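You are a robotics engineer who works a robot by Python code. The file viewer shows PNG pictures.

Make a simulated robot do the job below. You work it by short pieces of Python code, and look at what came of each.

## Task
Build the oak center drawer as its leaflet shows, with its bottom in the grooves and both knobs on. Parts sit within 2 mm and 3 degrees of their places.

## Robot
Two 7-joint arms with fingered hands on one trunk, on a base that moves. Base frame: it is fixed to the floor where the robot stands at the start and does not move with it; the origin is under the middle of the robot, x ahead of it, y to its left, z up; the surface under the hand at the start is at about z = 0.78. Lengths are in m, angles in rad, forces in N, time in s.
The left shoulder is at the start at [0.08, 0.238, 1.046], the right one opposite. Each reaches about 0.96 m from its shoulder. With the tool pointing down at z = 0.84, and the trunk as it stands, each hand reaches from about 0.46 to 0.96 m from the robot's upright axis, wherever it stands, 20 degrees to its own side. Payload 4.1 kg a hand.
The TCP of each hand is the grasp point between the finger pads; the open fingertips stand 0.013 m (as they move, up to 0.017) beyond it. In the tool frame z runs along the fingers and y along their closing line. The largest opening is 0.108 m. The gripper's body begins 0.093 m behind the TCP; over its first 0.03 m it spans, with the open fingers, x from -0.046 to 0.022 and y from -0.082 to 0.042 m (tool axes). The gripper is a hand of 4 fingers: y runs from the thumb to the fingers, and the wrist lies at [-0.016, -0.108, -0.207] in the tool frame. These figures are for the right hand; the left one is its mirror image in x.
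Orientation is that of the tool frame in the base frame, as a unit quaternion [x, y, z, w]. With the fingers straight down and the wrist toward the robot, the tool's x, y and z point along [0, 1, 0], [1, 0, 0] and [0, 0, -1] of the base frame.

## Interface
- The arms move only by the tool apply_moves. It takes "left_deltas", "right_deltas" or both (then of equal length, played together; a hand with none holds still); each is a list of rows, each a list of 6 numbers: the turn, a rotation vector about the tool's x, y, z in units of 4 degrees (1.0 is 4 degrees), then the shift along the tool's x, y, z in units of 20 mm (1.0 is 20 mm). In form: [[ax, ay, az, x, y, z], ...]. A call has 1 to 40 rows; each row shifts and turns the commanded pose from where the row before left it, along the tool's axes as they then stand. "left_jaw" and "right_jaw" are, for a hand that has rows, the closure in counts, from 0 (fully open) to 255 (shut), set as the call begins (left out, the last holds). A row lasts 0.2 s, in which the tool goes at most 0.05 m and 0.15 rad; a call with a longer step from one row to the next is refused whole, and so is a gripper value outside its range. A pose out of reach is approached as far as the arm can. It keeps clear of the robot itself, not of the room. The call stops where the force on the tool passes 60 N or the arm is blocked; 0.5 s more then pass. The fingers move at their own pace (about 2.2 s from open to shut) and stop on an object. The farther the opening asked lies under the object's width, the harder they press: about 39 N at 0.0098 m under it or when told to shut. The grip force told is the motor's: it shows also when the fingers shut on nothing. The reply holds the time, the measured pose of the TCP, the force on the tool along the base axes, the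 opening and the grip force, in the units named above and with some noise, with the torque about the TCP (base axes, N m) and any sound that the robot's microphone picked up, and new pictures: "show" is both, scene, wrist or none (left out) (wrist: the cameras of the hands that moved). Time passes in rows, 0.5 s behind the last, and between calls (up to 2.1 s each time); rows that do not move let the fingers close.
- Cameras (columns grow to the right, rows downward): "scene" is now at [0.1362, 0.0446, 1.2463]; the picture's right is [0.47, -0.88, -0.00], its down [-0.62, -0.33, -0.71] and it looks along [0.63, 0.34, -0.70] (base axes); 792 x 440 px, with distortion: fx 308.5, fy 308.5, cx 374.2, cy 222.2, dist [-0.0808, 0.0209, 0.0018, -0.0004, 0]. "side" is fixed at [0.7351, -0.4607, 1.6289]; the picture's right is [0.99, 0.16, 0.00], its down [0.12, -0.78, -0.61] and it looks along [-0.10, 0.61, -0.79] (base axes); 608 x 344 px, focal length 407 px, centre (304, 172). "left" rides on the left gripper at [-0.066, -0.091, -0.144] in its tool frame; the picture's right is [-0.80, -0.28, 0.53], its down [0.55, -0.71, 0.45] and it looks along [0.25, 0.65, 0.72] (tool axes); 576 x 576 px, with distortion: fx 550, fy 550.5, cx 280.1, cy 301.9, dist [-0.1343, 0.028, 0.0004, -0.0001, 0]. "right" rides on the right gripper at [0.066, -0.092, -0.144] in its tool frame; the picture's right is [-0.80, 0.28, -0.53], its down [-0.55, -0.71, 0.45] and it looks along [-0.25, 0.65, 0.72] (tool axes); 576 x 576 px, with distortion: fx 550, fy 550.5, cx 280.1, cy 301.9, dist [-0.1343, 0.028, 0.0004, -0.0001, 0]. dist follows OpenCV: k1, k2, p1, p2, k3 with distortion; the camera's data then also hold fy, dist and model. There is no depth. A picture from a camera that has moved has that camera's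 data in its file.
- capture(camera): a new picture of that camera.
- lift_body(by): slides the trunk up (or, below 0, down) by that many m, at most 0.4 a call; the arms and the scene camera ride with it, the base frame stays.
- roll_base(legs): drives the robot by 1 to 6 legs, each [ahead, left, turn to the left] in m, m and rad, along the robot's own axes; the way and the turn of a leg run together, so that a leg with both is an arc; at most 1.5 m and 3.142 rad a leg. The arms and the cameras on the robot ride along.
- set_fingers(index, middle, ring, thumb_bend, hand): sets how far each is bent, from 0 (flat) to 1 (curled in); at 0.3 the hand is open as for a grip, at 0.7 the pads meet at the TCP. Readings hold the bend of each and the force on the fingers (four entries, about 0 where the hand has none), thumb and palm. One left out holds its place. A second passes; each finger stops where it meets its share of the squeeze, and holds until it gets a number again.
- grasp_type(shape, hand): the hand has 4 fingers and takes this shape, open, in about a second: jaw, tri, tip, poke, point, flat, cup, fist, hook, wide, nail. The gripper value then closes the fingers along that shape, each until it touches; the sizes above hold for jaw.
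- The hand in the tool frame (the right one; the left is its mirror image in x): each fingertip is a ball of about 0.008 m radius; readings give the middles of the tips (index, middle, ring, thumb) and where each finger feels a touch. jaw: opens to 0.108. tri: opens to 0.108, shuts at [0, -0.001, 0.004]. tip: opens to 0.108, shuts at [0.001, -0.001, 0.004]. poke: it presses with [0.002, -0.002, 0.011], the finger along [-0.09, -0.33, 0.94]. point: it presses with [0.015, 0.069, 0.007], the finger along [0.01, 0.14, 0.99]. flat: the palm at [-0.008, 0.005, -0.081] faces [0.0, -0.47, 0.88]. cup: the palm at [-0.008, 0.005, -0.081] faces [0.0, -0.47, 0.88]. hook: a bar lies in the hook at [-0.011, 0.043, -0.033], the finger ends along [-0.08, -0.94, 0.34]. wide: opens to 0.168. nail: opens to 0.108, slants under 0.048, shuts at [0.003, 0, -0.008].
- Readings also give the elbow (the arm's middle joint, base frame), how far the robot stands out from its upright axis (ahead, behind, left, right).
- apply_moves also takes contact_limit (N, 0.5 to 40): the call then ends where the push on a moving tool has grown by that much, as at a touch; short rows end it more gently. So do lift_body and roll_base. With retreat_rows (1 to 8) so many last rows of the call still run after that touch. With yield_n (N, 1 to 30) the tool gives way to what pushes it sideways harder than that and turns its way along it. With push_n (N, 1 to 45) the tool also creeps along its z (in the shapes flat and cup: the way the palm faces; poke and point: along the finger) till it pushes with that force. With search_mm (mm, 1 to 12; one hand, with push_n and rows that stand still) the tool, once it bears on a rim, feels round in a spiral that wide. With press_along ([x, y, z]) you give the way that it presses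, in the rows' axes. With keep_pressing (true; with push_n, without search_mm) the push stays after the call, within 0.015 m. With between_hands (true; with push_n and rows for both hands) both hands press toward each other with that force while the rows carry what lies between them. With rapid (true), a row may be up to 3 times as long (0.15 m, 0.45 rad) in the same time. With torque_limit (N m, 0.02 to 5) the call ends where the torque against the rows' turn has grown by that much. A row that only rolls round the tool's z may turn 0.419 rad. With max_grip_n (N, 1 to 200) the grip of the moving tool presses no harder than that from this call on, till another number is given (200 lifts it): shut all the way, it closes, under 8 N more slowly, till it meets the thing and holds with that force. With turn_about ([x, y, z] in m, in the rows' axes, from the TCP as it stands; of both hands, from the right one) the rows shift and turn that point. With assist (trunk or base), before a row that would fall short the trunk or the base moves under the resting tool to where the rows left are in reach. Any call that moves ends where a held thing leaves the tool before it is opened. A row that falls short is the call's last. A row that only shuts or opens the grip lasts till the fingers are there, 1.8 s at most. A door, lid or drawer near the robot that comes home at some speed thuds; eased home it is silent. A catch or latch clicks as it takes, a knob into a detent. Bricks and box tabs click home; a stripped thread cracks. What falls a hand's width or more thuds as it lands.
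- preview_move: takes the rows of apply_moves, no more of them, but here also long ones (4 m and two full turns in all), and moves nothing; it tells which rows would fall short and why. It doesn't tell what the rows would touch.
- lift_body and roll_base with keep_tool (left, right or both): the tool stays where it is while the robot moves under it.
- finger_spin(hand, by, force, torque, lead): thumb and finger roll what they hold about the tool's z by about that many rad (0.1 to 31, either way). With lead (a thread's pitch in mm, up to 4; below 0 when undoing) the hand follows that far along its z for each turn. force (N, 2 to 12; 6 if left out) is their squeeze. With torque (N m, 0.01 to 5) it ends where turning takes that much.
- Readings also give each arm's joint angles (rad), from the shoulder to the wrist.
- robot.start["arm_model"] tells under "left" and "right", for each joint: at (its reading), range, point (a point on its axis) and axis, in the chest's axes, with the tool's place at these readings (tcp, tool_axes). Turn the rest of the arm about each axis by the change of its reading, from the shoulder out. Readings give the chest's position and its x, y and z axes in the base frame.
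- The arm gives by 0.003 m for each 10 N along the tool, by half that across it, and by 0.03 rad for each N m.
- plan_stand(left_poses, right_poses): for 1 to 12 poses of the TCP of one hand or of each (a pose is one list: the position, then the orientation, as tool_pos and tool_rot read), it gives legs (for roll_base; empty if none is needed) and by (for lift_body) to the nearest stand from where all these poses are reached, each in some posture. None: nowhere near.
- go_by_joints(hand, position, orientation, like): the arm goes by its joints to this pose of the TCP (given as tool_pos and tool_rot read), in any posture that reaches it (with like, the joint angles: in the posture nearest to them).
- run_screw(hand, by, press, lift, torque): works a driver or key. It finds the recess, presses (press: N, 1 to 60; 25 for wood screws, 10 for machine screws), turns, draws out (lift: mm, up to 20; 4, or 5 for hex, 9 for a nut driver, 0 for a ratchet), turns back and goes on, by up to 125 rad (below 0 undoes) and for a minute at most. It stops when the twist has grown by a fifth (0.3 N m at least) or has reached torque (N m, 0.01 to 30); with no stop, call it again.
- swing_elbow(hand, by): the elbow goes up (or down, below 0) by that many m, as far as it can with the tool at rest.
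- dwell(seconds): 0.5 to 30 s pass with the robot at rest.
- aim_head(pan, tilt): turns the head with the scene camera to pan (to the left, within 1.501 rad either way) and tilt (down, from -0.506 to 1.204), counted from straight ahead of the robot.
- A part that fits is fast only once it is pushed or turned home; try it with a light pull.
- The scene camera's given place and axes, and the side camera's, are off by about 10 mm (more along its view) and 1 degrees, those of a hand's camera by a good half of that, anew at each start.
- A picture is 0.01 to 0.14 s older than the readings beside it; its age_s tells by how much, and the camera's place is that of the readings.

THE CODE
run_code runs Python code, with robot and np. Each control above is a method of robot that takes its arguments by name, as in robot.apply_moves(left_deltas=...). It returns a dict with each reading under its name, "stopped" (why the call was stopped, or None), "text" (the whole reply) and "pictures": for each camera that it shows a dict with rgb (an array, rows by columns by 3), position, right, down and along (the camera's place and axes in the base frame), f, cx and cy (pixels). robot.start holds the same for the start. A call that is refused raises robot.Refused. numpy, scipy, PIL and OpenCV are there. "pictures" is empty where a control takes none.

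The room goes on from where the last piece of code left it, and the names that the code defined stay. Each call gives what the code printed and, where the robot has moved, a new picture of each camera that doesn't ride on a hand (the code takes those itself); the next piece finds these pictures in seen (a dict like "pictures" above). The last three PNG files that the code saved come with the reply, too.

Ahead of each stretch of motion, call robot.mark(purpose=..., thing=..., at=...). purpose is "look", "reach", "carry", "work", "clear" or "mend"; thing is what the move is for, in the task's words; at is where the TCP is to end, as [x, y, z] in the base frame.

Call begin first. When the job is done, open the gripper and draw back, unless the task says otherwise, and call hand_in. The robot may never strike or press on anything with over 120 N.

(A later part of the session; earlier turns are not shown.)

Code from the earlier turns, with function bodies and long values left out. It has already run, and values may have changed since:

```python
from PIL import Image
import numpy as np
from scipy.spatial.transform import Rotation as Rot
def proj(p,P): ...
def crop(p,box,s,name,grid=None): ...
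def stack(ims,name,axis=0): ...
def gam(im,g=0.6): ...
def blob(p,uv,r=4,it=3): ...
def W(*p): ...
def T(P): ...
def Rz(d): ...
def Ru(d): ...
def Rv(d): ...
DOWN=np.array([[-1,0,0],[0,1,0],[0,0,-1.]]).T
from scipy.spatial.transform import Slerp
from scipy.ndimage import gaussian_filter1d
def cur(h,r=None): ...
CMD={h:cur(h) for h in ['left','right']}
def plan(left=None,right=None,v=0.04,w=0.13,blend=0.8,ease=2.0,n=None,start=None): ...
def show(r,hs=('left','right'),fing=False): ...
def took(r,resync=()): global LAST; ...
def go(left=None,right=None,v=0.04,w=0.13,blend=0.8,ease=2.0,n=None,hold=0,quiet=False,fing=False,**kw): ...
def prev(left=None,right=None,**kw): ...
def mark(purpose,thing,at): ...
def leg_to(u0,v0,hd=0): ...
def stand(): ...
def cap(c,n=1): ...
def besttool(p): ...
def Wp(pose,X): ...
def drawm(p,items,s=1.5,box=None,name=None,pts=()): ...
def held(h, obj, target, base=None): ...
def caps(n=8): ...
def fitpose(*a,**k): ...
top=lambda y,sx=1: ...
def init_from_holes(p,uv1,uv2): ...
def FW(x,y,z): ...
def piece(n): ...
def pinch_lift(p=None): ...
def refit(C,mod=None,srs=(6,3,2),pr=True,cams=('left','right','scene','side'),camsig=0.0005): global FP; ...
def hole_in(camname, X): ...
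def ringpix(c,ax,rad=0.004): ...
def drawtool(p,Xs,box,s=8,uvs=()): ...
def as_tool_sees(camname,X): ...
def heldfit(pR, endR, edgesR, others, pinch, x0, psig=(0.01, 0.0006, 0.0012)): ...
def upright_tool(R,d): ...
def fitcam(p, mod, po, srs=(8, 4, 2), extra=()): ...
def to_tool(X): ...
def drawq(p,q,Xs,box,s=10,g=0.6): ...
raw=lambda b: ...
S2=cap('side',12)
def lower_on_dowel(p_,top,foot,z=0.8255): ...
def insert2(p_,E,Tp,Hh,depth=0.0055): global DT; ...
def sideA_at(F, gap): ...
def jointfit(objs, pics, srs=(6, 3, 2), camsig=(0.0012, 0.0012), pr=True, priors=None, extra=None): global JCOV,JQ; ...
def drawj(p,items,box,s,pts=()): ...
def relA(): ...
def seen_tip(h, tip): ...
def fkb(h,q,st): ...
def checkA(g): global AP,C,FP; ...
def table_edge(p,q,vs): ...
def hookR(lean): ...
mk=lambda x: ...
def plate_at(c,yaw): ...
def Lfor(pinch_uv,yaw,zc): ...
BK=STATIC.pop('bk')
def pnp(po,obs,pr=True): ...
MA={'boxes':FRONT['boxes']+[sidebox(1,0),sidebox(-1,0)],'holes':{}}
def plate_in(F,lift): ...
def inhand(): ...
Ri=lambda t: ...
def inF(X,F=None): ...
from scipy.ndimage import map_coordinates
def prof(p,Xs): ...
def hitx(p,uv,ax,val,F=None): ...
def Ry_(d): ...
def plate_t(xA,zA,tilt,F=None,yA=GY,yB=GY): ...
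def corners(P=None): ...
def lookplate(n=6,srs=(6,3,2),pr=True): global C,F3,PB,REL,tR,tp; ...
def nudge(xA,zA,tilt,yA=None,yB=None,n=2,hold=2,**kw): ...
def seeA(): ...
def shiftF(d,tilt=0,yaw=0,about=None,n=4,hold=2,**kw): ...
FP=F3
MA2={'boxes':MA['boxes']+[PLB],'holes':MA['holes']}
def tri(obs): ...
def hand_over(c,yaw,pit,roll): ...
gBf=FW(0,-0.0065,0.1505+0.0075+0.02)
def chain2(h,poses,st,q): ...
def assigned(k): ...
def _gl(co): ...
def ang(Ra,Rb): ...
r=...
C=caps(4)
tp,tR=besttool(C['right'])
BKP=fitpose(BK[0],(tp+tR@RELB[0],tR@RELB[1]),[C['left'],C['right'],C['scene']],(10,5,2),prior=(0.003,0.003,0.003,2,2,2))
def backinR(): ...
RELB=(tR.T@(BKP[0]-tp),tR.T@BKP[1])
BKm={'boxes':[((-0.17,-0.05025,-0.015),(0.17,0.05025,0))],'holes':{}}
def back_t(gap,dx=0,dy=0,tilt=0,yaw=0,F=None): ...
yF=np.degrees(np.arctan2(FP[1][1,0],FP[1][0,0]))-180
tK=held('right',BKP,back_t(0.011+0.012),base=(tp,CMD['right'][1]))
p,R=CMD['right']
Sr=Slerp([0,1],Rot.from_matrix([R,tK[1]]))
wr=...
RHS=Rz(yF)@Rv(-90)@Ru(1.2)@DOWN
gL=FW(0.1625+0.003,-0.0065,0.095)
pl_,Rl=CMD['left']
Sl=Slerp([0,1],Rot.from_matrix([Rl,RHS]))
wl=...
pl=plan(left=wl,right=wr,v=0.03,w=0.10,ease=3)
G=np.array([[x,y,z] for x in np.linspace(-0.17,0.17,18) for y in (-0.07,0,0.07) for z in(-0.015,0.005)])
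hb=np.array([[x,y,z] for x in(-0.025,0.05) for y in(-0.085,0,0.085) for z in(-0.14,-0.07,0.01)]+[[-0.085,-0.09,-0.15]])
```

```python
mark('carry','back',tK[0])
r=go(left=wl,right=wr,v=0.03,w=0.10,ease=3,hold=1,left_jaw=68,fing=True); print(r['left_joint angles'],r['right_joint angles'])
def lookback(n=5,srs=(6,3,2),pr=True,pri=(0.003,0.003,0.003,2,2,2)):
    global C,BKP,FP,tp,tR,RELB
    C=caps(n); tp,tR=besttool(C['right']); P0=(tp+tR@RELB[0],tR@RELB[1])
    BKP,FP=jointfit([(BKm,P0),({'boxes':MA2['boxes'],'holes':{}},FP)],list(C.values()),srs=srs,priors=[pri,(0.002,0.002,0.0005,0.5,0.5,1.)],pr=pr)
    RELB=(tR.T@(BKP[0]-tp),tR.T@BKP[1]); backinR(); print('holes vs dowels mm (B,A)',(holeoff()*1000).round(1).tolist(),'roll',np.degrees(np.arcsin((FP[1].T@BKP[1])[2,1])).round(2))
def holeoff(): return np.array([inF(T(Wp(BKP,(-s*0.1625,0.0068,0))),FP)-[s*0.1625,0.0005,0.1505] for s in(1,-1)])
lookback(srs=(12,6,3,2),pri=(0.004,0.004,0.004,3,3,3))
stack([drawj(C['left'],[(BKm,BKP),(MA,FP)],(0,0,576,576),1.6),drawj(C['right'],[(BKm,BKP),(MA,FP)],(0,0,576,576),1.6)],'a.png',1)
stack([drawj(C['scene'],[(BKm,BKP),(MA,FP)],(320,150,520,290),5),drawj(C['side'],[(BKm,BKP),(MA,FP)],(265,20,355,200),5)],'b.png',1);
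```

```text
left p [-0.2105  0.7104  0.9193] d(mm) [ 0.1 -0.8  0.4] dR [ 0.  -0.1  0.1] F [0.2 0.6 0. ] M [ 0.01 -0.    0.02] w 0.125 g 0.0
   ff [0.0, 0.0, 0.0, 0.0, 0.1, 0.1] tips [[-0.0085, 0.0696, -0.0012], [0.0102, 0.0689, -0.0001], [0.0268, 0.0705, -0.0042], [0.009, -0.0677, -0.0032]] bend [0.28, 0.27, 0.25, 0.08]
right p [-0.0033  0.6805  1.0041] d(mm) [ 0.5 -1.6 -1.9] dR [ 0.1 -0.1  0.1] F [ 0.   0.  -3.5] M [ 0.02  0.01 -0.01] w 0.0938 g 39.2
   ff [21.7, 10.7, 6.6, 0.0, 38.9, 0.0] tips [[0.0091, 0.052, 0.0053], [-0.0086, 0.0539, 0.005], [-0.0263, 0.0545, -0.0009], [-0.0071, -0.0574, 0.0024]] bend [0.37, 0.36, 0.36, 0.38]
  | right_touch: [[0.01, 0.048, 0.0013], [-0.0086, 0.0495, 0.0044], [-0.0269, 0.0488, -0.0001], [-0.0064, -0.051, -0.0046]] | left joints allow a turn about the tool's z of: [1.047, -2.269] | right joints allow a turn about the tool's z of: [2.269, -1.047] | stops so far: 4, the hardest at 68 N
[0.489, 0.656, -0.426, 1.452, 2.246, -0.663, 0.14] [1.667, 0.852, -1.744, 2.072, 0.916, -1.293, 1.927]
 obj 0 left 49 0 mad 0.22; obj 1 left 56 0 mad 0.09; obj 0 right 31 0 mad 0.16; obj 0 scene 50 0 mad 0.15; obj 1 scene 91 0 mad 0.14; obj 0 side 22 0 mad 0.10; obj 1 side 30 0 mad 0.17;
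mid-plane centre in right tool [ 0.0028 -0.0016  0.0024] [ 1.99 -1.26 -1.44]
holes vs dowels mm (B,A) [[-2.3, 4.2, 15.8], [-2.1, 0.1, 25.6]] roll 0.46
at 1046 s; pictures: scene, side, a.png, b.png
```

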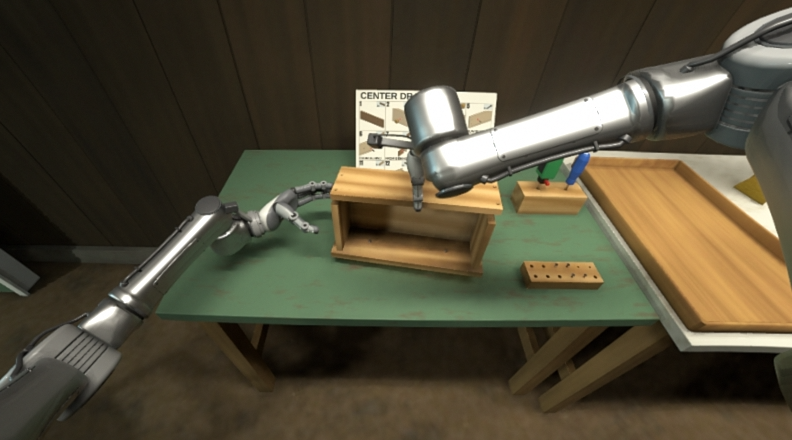

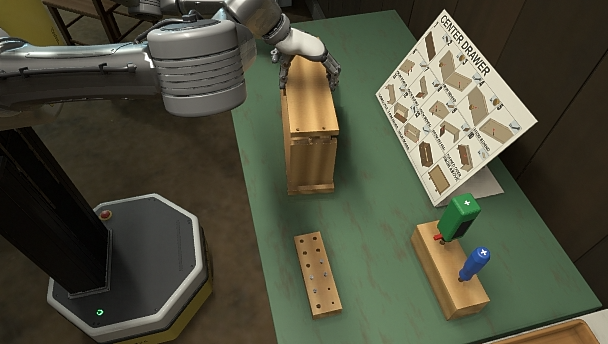

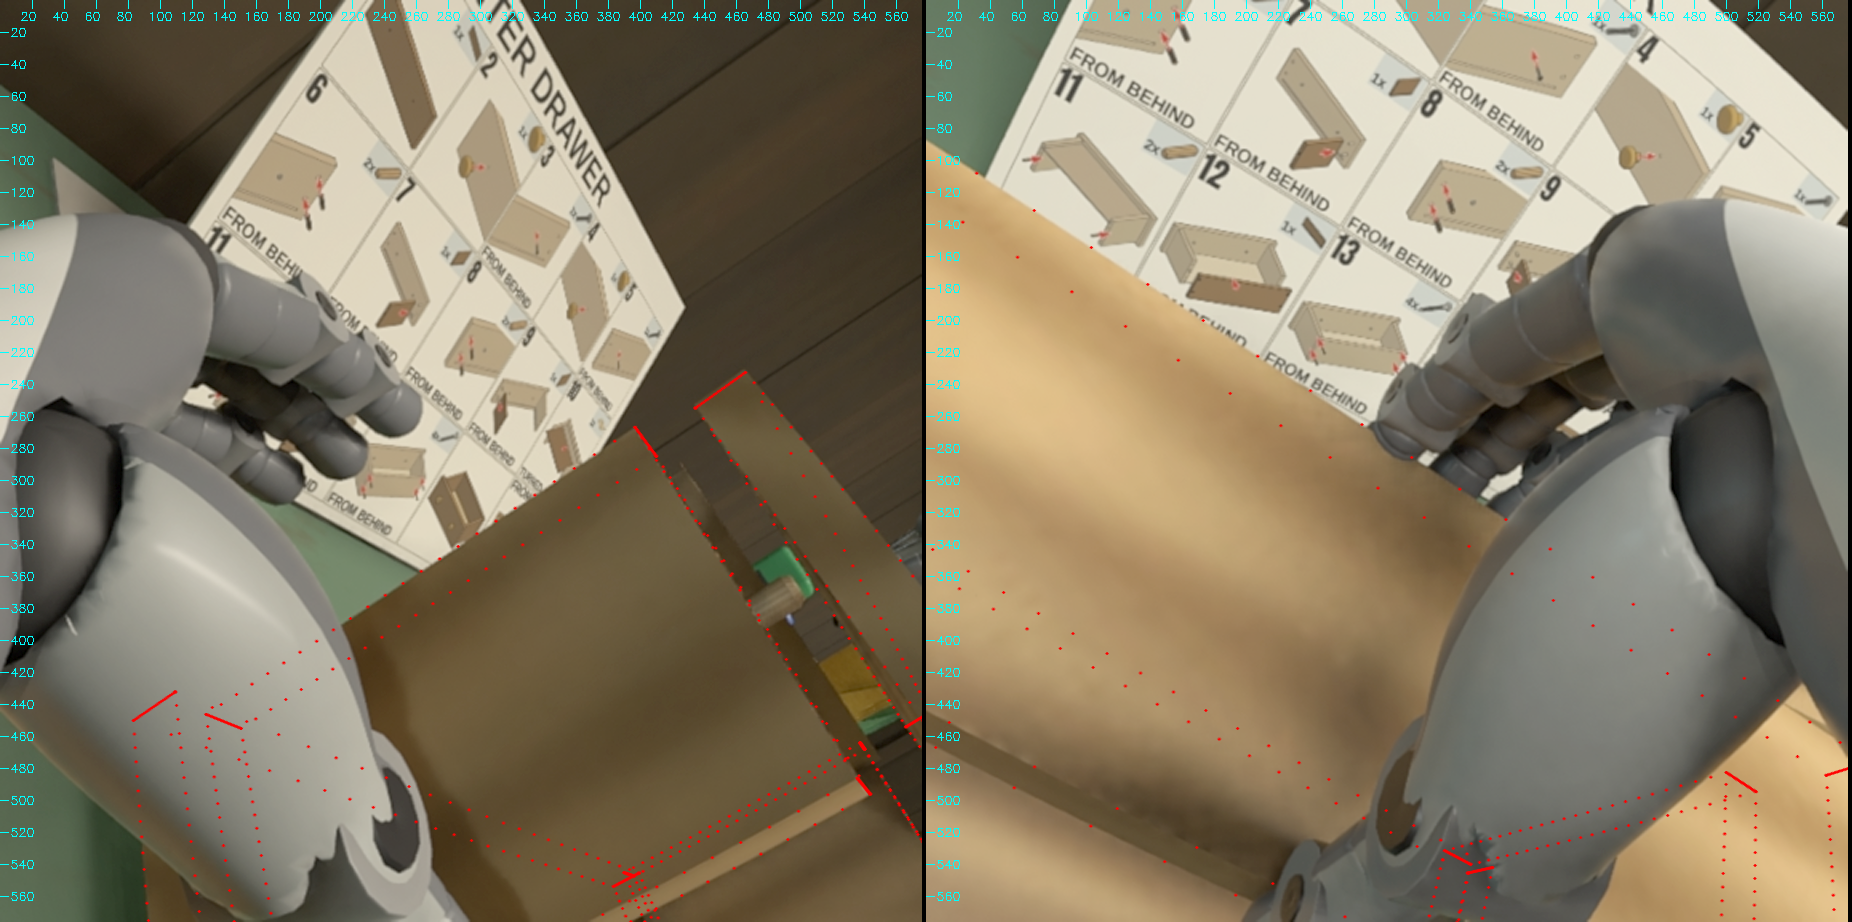

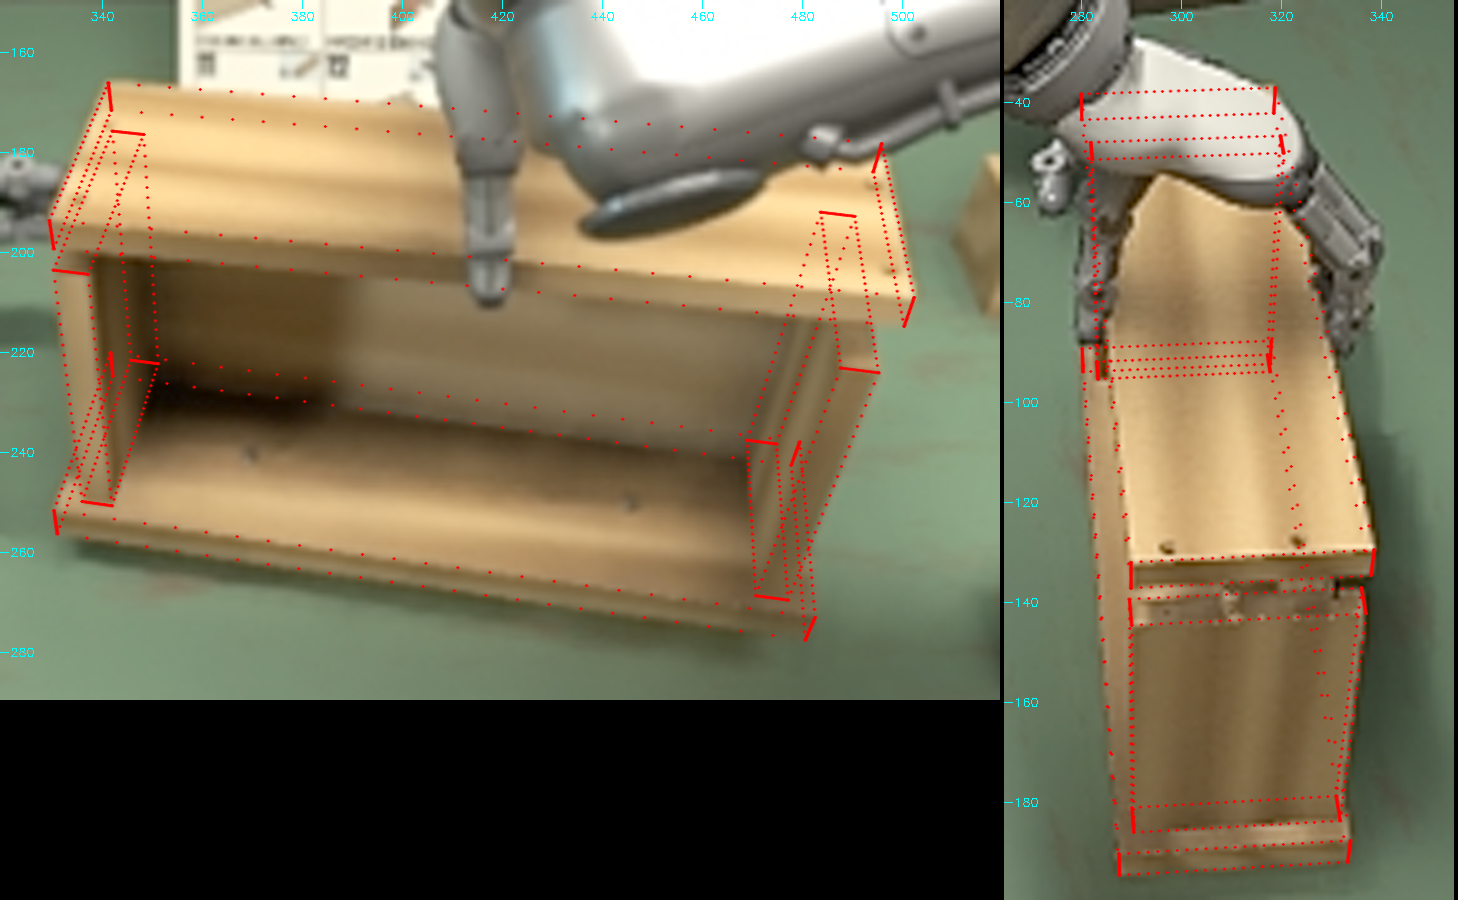

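```python
lp,lR=besttool(C['left']); gLv=T(Wp(FP,(0.1625+0.0035,-0.0065+0.0006,0.095))); gL=gLv+(CMD['left'][0]-lp)*0.7
def tgtK(gap,dx=0,dy=0,tilt=0,yaw=0):
    tg=held('right',BKP,back_t(gap,dx,dy,tilt,yaw),base=(tp,CMD['right'][1])); return (CMD['right'][0]+tg[0]-tp,tg[1])
mark('reach','side B',gL)
r=go(left=[gL],right=[tgtK(0.0175,tilt=-0.3)],v=0.012,ease=1.5,hold=1,contact_limit=5,quiet=True)
if not r['stopped']:
    r=go(left=[gL],n=7,ease=0,left_jaw=255,max_grip_n=30,fing=True)
lookback()
stack([drawj(C['left'],[(BKm,BKP),(MA,FP)],(340,170,576,560),2.4),drawj(C['side'],[(BKm,BKP),(MA,FP)],(280,115,345,160),14)],'a.png',1);
```

```text
left p [-0.1706  0.7056  0.9198] d(mm) [ 1.1 -0.5  1.5] dR [-0.1 -0.2  0.3] F [ 0.  -0.4 -0.4] M [-0.09  0.03  0.05] w 0.0965 g 29.8
   ff [16.9, 8.9, 3.8, 0.0, 29.8, 0.0] tips [[-0.009, 0.054, 0.0047], [0.0098, 0.0544, 0.0043], [0.027, 0.0541, 0.0012], [0.0068, -0.0559, 0.0033]] bend [0.36, 0.36, 0.36, 0.34]
  | left_mean force: [-0.02, -0.21, 0.19] | left_touch: [[-0.009, 0.0492, 0.0013], [0.011, 0.0479, 0.0048], [0.0264, 0.0491, 0.0], [0.0066, -0.0509, -0.0028]] | right_mean force: [0.0, 0.07, -3.45] | right_touch: [[0.0093, 0.0484, 0.0015], [-0.0093, 0.049, 0.0043], [-0.0271, 0.0491, 0.0001], [-0.006, -0.0514, -0.0038]] | left joints allow a turn about the tool's z of: [1.222, -2.269] | stops so far: 4, the hardest at 68 N
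 obj 0 left 59 0 mad 0.35; obj 1 left 79 0 mad 0.25; obj 0 right 31 0 mad 0.10; obj 0 scene 49 0 mad 0.12; obj 1 scene 88 0 mad 0.09; obj 0 side 25 0 mad 0.18; obj 1 side 30 0 mad 0.23;
mid-plane centre in right tool [ 0.0027 -0.0012  0.0033] [ 1.75 -1.56 -1.38]
holes vs dowels mm (B,A) [[-1.1, -4.2, 16.9], [-1.0, -0.9, 19.9]] roll 0.09
at 1055 s; pictures: scene, side, a.png
```

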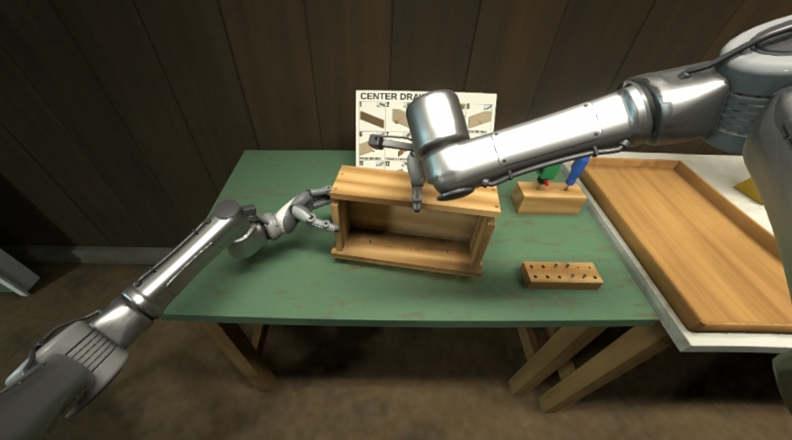

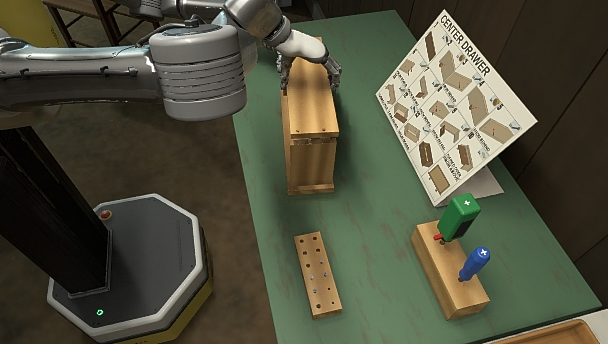

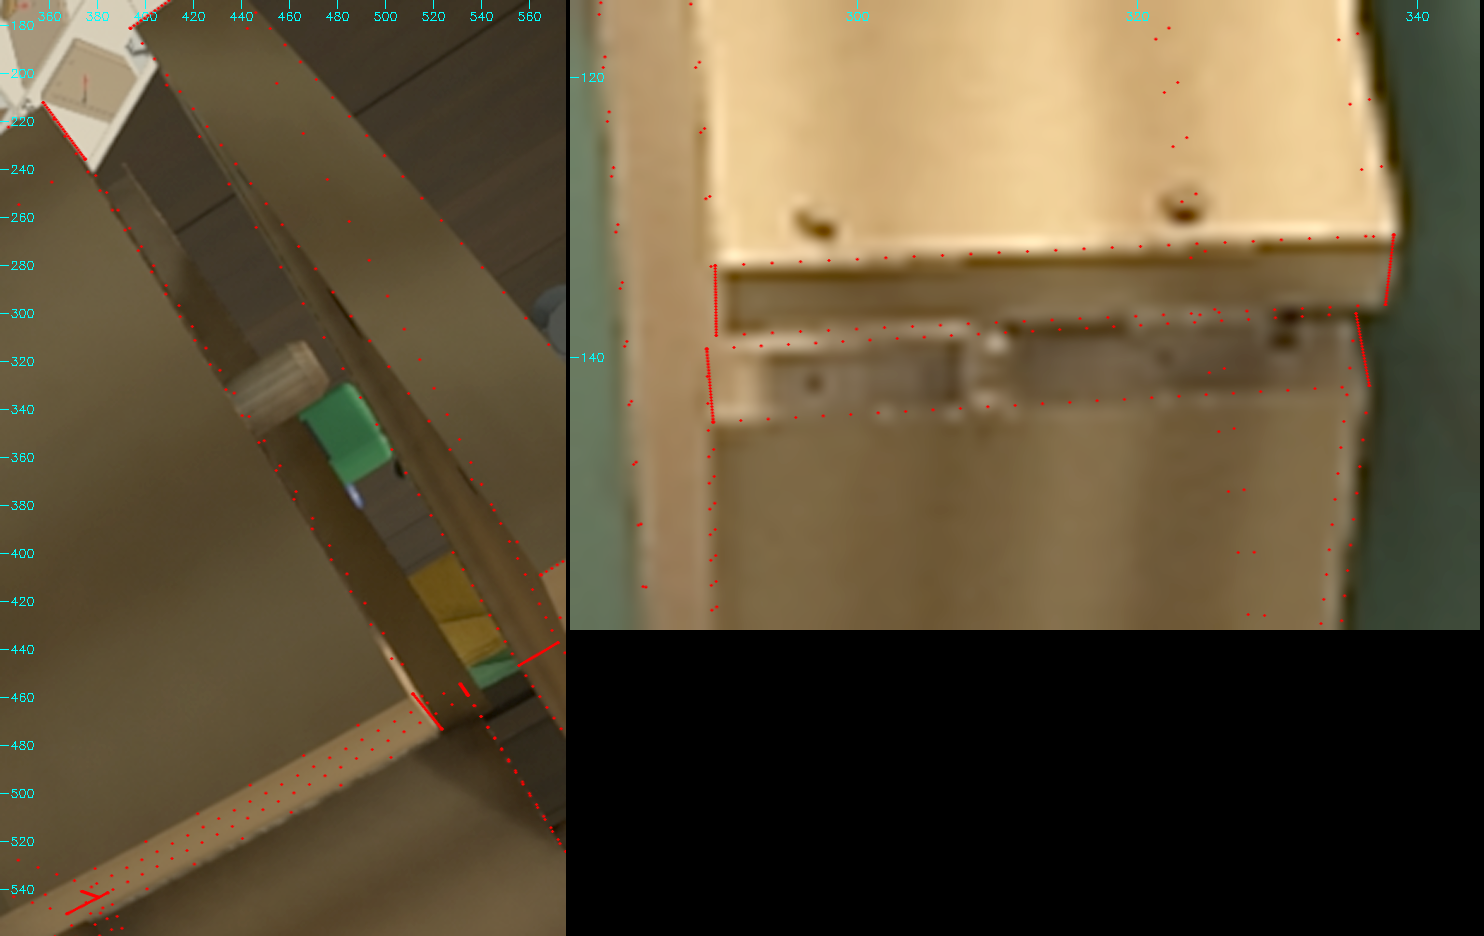

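```python
def edgepts(p,q,A,B,sr=5,n=14):
    img=p['rgb'].astype(np.float32); X=np.linspace(A,B,n); uv=proj(q,W(X)); d=uv[-1]-uv[0]; d/=np.linalg.norm(d); nr=np.array([-d[1],d[0]]); o=np.arange(-sr-3,sr+3.01,0.1)
    S=uv[:,None]+o[None,:,None]*nr
    pr=np.stack([map_coordinates(img[:,:,c],[S[...,1],S[...,0]],order=3,mode='nearest').mean(0) for c in range(3)],1)
    g=np.linalg.norm(gaussian_filter1d(pr,5,axis=0,order=1,mode='nearest'),axis=1); g[:30]=0; g[-30:]=0; k=g.argmax()
    return uv.mean(0)+o[k]*nr,nr,o[k],g[k]*10
def endfit(p,q,pose,x,ys,zs,sr=5):
    # shift (in the box's x,y) of an end face, from its two upright edges
    rows=[];rhs=[];info=[]
    for y,z in zip(ys,zs):
        A=T(Wp(pose,(x,y,z[0]))); B=T(Wp(pose,(x,y,z[1]))); uv,nr,o,g=edgepts(p,q,A,B,sr); M=(A+B)/2
        rows.append([(proj(q,W(M+FP[1][:,i]*0.001))[0]-proj(q,W(M))[0])@nr for i in(0,1)]); rhs.append(o); info.append((round(o,1),round(g,1)))
    return np.linalg.solve(rows,rhs),info
def Boff():
    q=JQ['left']; p=C['left']
    a,i1=endfit(p,q,FP,0.17,(-0.05675,0.04375),((0.125,0.147),(0.12,0.147)))
    b,i2=endfit(p,q,BKP,-0.17,(-0.05025,0.05025),((-0.003,-0.012),(-0.003,-0.012)))
    print('side B shift',a.round(2),i1,'back shift',b.round(2),i2); o=holeoff()[0]*1000; o[:2]+=b-a; print('B hole offset mm',o.round(2)); return o
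oB=Boff()
stack([gam(crop(C['left'],(345,150,455,260),8,None,10),0.55),gam(crop(C['left'],(476,390,576,500),8,None,10),0.55)],'a.png',1);
Image.fromarray(gam(crop(C['left'],(420,270,530,380),9,None,10),0.5)).save('b.png')
```

```text
side B shift [-0.04  0.01] [(np.float64(0.1), np.float32(97.3)), (np.float64(0.1), np.float32(26.5))] back shift [1.16 1.25] [(np.float64(-0.0), np.float32(77.5)), (np.float64(3.5), np.float32(2.2))]
B hole offset mm [ 0.14 -2.95 16.88]
at 1055 s; pictures: a.png, b.png
```

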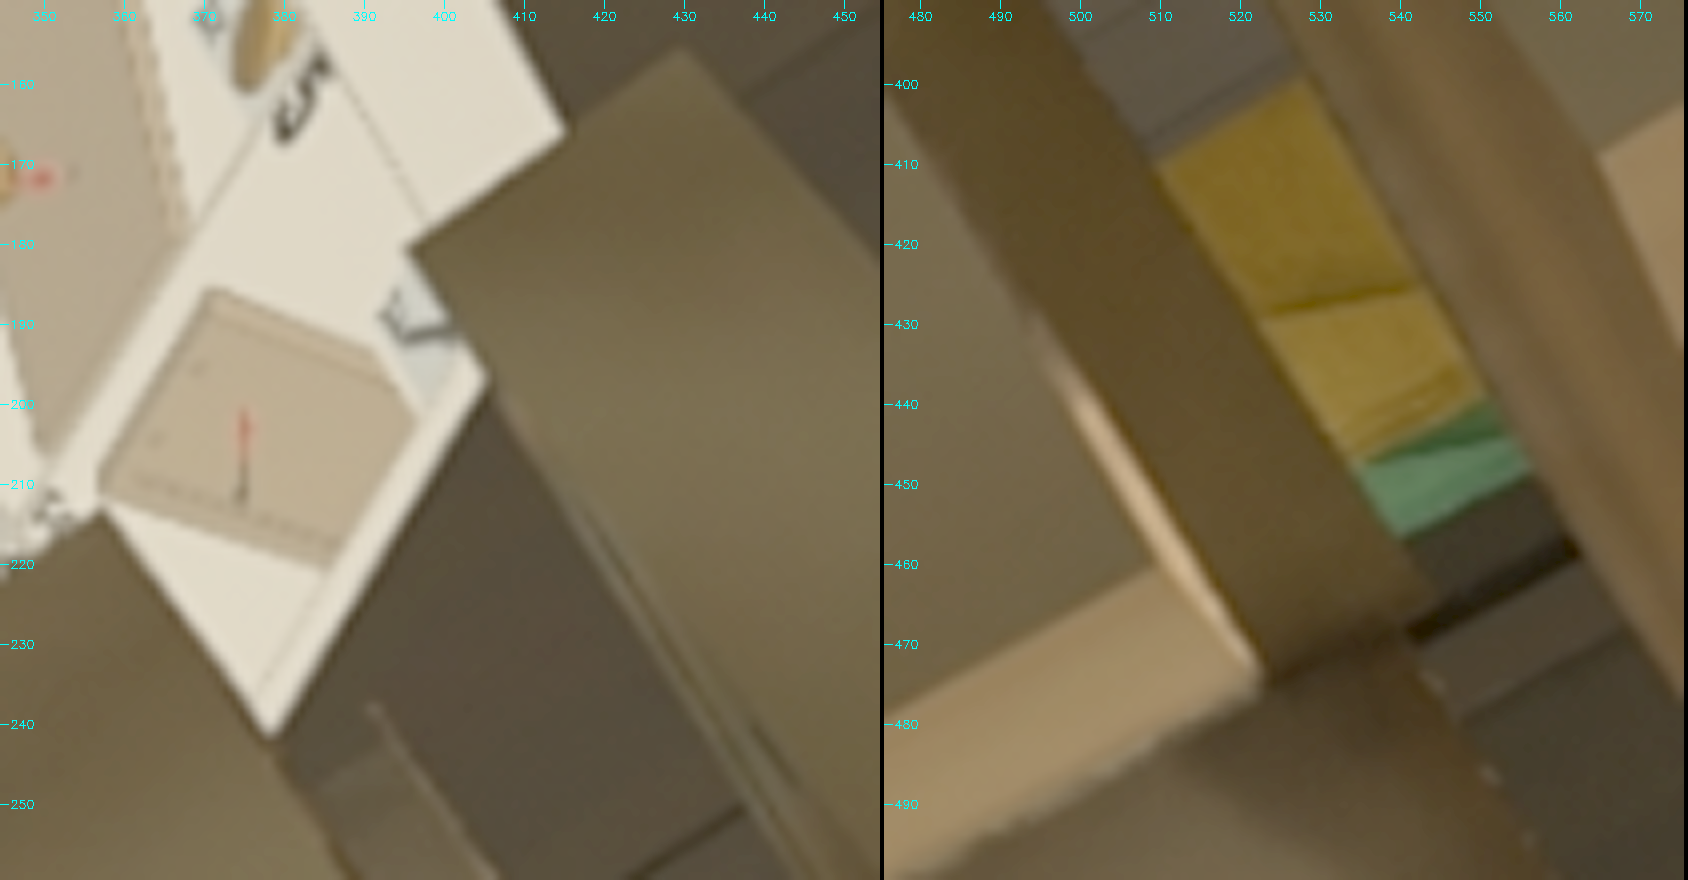

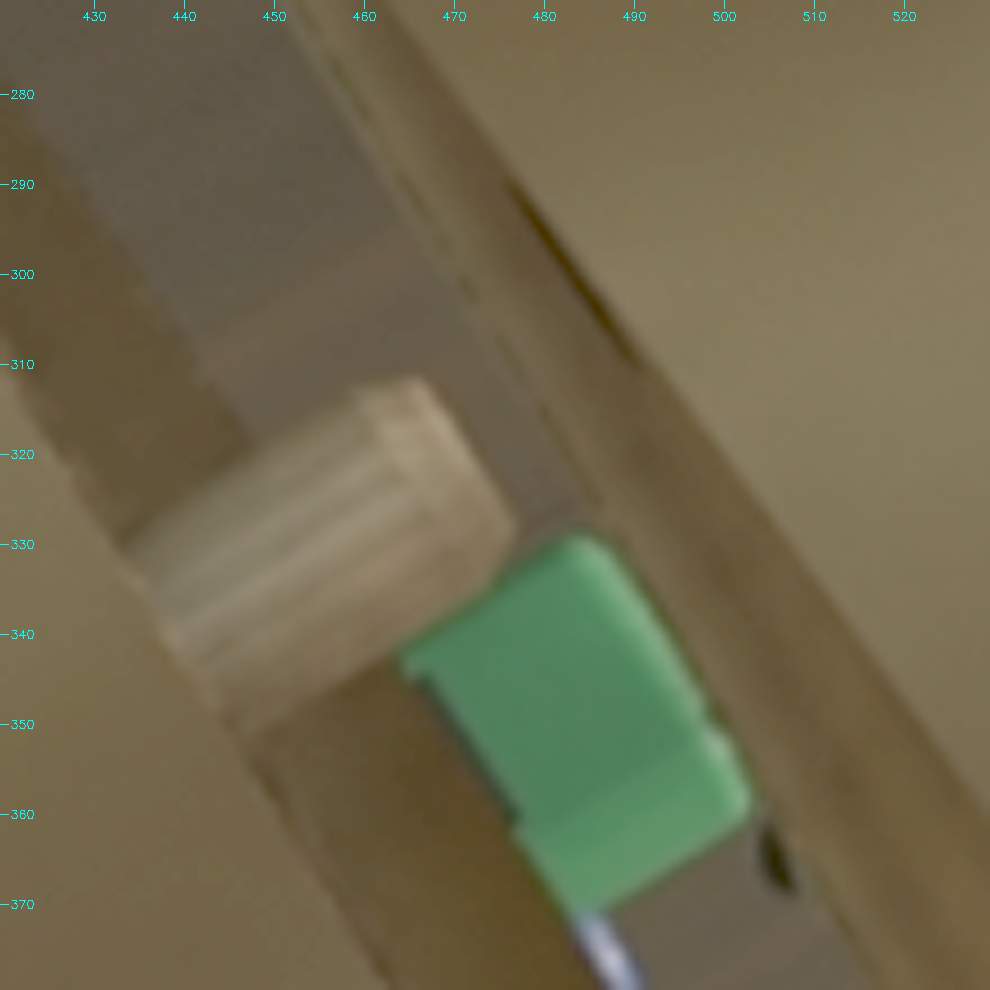

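```python
print(proj(JQ['left'],Wp(BKP,np.array([(-0.1625,0.0068,0),(-0.17,0.05025,0),(-0.17,-0.05025,0)]))))
mark('carry','back',CMD['right'][0]-[0,0,0.004])
r=go(right=[tgtK(0.015,tilt=-0.55)],n=3,ease=0,hold=2)
def seeK(): stack([drawj(C['left'],[(BKm,BKP)],(340,150,576,500),2.7,[T(Wp(BKP,(-0.1625,0.0068+y,0))) for y in(-0.004,0,0.004)]),drawj(C['side'],[(BKm,BKP),(MA,FP)],(280,115,345,160),14)],'a.png',1)
lookback(); seeK()
```

```text
[[482.675  299.9931]
 [564.8849 409.0499]
 [393.8957 181.2492]]
right p [-0.0049  0.6807  0.9996] d(mm) [ 2.  -1.2  0.2] dR [ 0.1  0.1 -0.3] F [ 0.1  0.6 -3.9] M [-0.01 -0.05  0.  ] w 0.0948 g 39.3
  | left_mean force: [0.09, -0.55, -0.09] | left_touch: [[-0.0097, 0.0488, 0.001], [0.0106, 0.0493, 0.004], [0.0266, 0.0495, -0.001], [0.0062, -0.0511, -0.0027]] | right_mean force: [-0.22, 0.22, -3.51] | right_touch: [[0.0087, 0.0473, 0.0009], [-0.0088, 0.0494, 0.0047], [-0.0265, 0.0486, 0.0001], [-0.0068, -0.0514, -0.0043]] | right joints allow a turn about the tool's z of: [1.396, -1.047] | stops so far: 4, the hardest at 68 N
 obj 0 left 74 0 mad 0.10; obj 1 left 83 0 mad 0.26; obj 0 right 31 0 mad 0.14; obj 0 scene 48 0 mad 0.13; obj 1 scene 86 0 mad 0.11; obj 0 side 24 0 mad 0.09; obj 1 side 31 0 mad 0.20;
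mid-plane centre in right tool [ 0.0027 -0.0011  0.0036] [ 1.78 -1.74 -1.37]
holes vs dowels mm (B,A) [[0.5, -0.0, 12.5], [0.5, -0.9, 17.5]] roll 0.31
at 1061 s; pictures: scene, side, a.png
```

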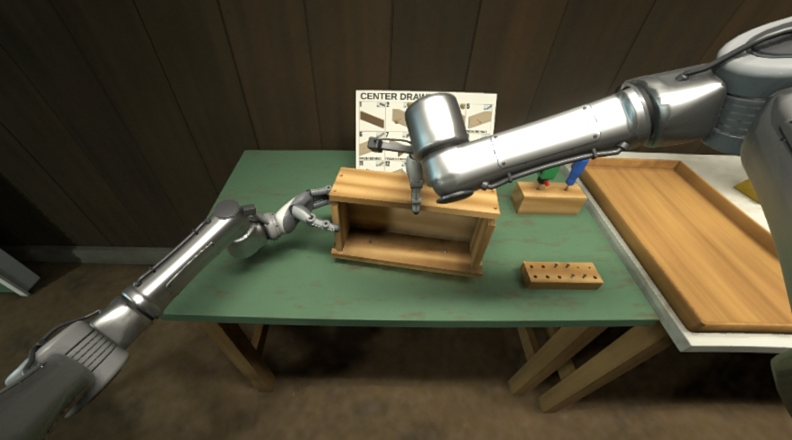

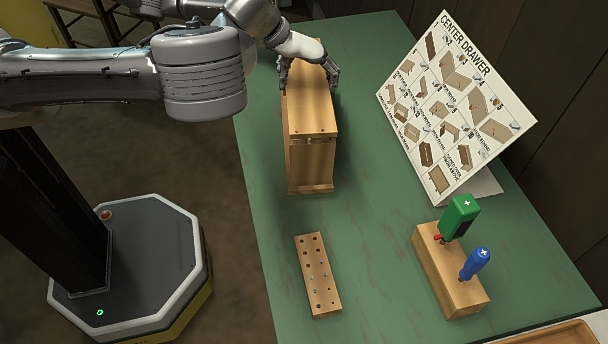

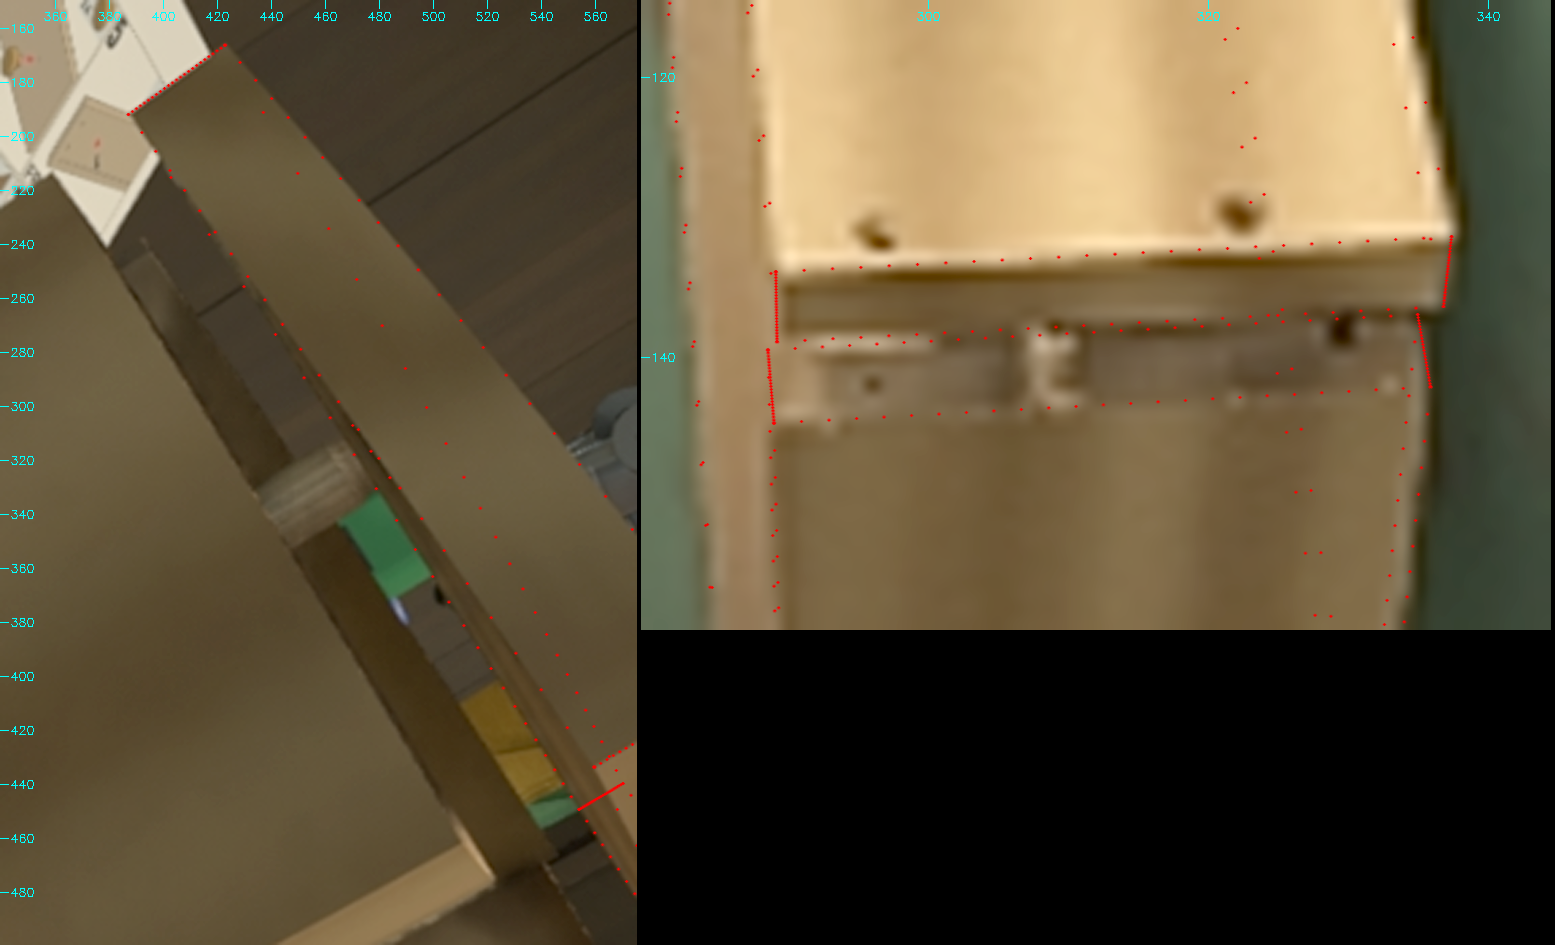

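```python
mark('work','back',CMD['right'][0]-[0,0,0.012])
r=go(right=[tgtK(0.0105,tilt=-0.7,dx=0.0001,dy=-0.0002)],n=4,ease=0,hold=2)
lookback(); seeK()
```

```text
right p [-0.004   0.6803  0.9956] d(mm) [ 2.5 -1.2  0.6] dR [ 0.1 -0.2 -0.1] F [-0.2 -0.1 -4. ] M [ 0.03 -0.01  0.04] w 0.0948 g 38.7
  | left_mean force: [-0.13, 0.19, 0.18] | left_touch: [[-0.0101, 0.0495, 0.0009], [0.0094, 0.0488, 0.0035], [0.0261, 0.0491, -0.0005], [0.0061, -0.0508, -0.0029]] | right_mean force: [-0.1, -0.1, -3.54] | right_touch: [[0.009, 0.0474, 0.0008], [-0.0095, 0.0491, 0.0048], [-0.0265, 0.0487, 0.0003], [-0.006, -0.051, -0.0035]] | right joints allow a turn about the tool's z of: [1.396, -1.047] | stops so far: 4, the hardest at 68 N
 obj 0 left 56 0 mad 0.14; obj 1 left 75 0 mad 0.27; obj 0 right 32 0 mad 0.15; obj 0 scene 46 0 mad 0.12; obj 1 scene 83 0 mad 0.11; obj 0 side 25 0 mad 0.08; obj 1 side 26 0 mad 0.13;
mid-plane centre in right tool [ 0.0031 -0.0008  0.0034] [ 1.66 -1.51 -1.21]
holes vs dowels mm (B,A) [[-0.2, -1.2, 8.9], [-0.2, -2.5, 12.0]] roll -0.14
at 1065 s; pictures: scene, side, a.png
```

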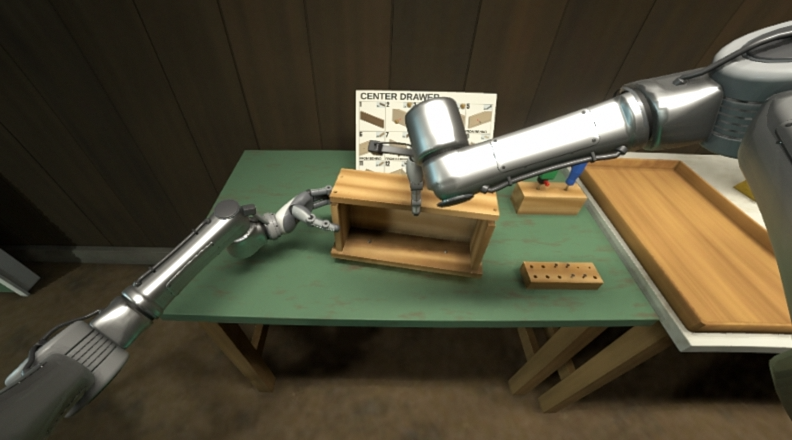

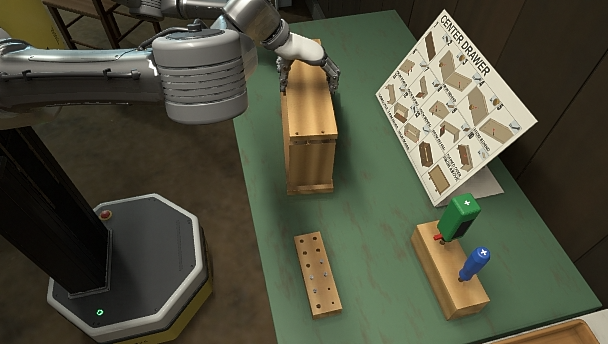

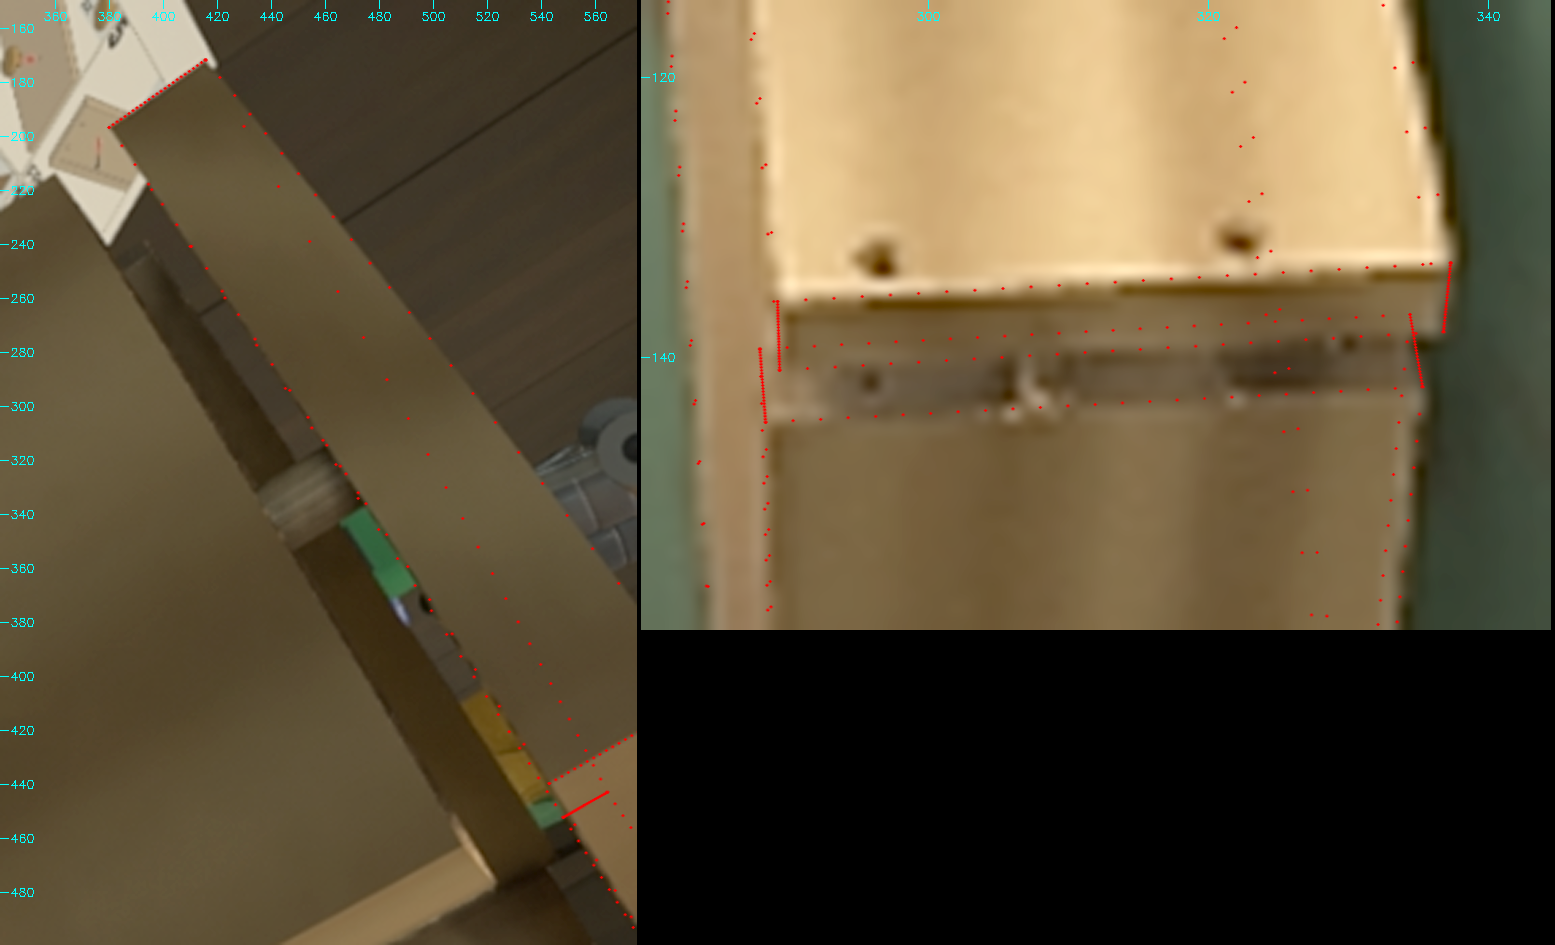

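```python
def yshift(p,q,pose,A,B,sr=2,n=20):
    A=T(Wp(pose,A)); B=T(Wp(pose,B)); uv,nr,o,g=edgepts(p,q,A,B,sr,n); M=(A+B)/2
    return round(float(o/((proj(q,W(M+FP[1][:,1]*0.001))[0]-proj(q,W(M))[0])@nr)),2),round(float(g),1)
def Aoff(n=20):
    global S2
    S2=cap('side',n); q=JQ['side']
    print('A near',yshift(S2,q,FP,(-0.17,0.04375,0.09),(-0.17,0.04375,0.145)),'A far',yshift(S2,q,FP,(-0.17,-0.05675,0.09),(-0.17,-0.05675,0.145)))
    print('back near',yshift(S2,q,BKP,(0.165,0.05025,-0.015),(0.11,0.05025,-0.015)),'back far',yshift(S2,q,BKP,(0.165,-0.05025,-0.015),(0.11,-0.05025,-0.015)))
    print('back end near',yshift(S2,q,BKP,(0.17,0.05025,-0.011),(0.17,0.05025,-0.004)),'far',yshift(S2,q,BKP,(0.17,-0.05025,-0.011),(0.17,-0.05025,-0.004)))
    for nm,X in(('pilot',FW(-0.1625,0.0275,0.1505)),('csk near',T(Wp(BKP,(0.1625,0.0338,-0.012)))),('csk far',T(Wp(BKP,(0.1625,-0.0202,-0.012))))):
        uv=proj(q,W(X))[0]; u=blob(S2,uv,2.5,4); print(nm,uv.round(2),np.round(u,2),'y shift mm',round(float((u-uv)[0]/(proj(q,W(X+FP[1][:,1]*0.001))[0]-uv)[0]),2))
Aoff(); oB=Boff()
q=JQ['left']; print('left cam: A far edge',yshift(C['left'],q,FP,(-0.155,-0.05675,0.10),(-0.155,-0.05675,0.14),4))
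Image.fromarray(gam(crop(S2,(280,120,345,160),25,None,5),0.8)).save('a.png')
```

```text
A near (0.22, 48.0) A far (0.0, 67.9)
back near (0.0, 77.8) back far (0.0, 185.3)
back end near (-0.42, 76.7) far (-0.0, 47.7)
pilot [295.79 141.63] [295.84 141.62] y shift mm -0.1
csk near [296.91 133.96] [296.47 134.29] y shift mm 0.93
csk far [322.56 132.5 ] [322.03 131.62] y shift mm 1.12
side B shift [-0.    0.05] [(np.float64(0.1), np.float32(98.1)), (np.float64(0.2), np.float32(28.6))] back shift [-0.07 -0.02] [(np.float64(0.1), np.float32(113.6)), (np.float64(-0.0), np.float32(15.6))]
B hole offset mm [-0.28 -1.32  8.92]
left cam: A far edge (-1.86, 3.2)
at 1065 s; pictures: a.png
```

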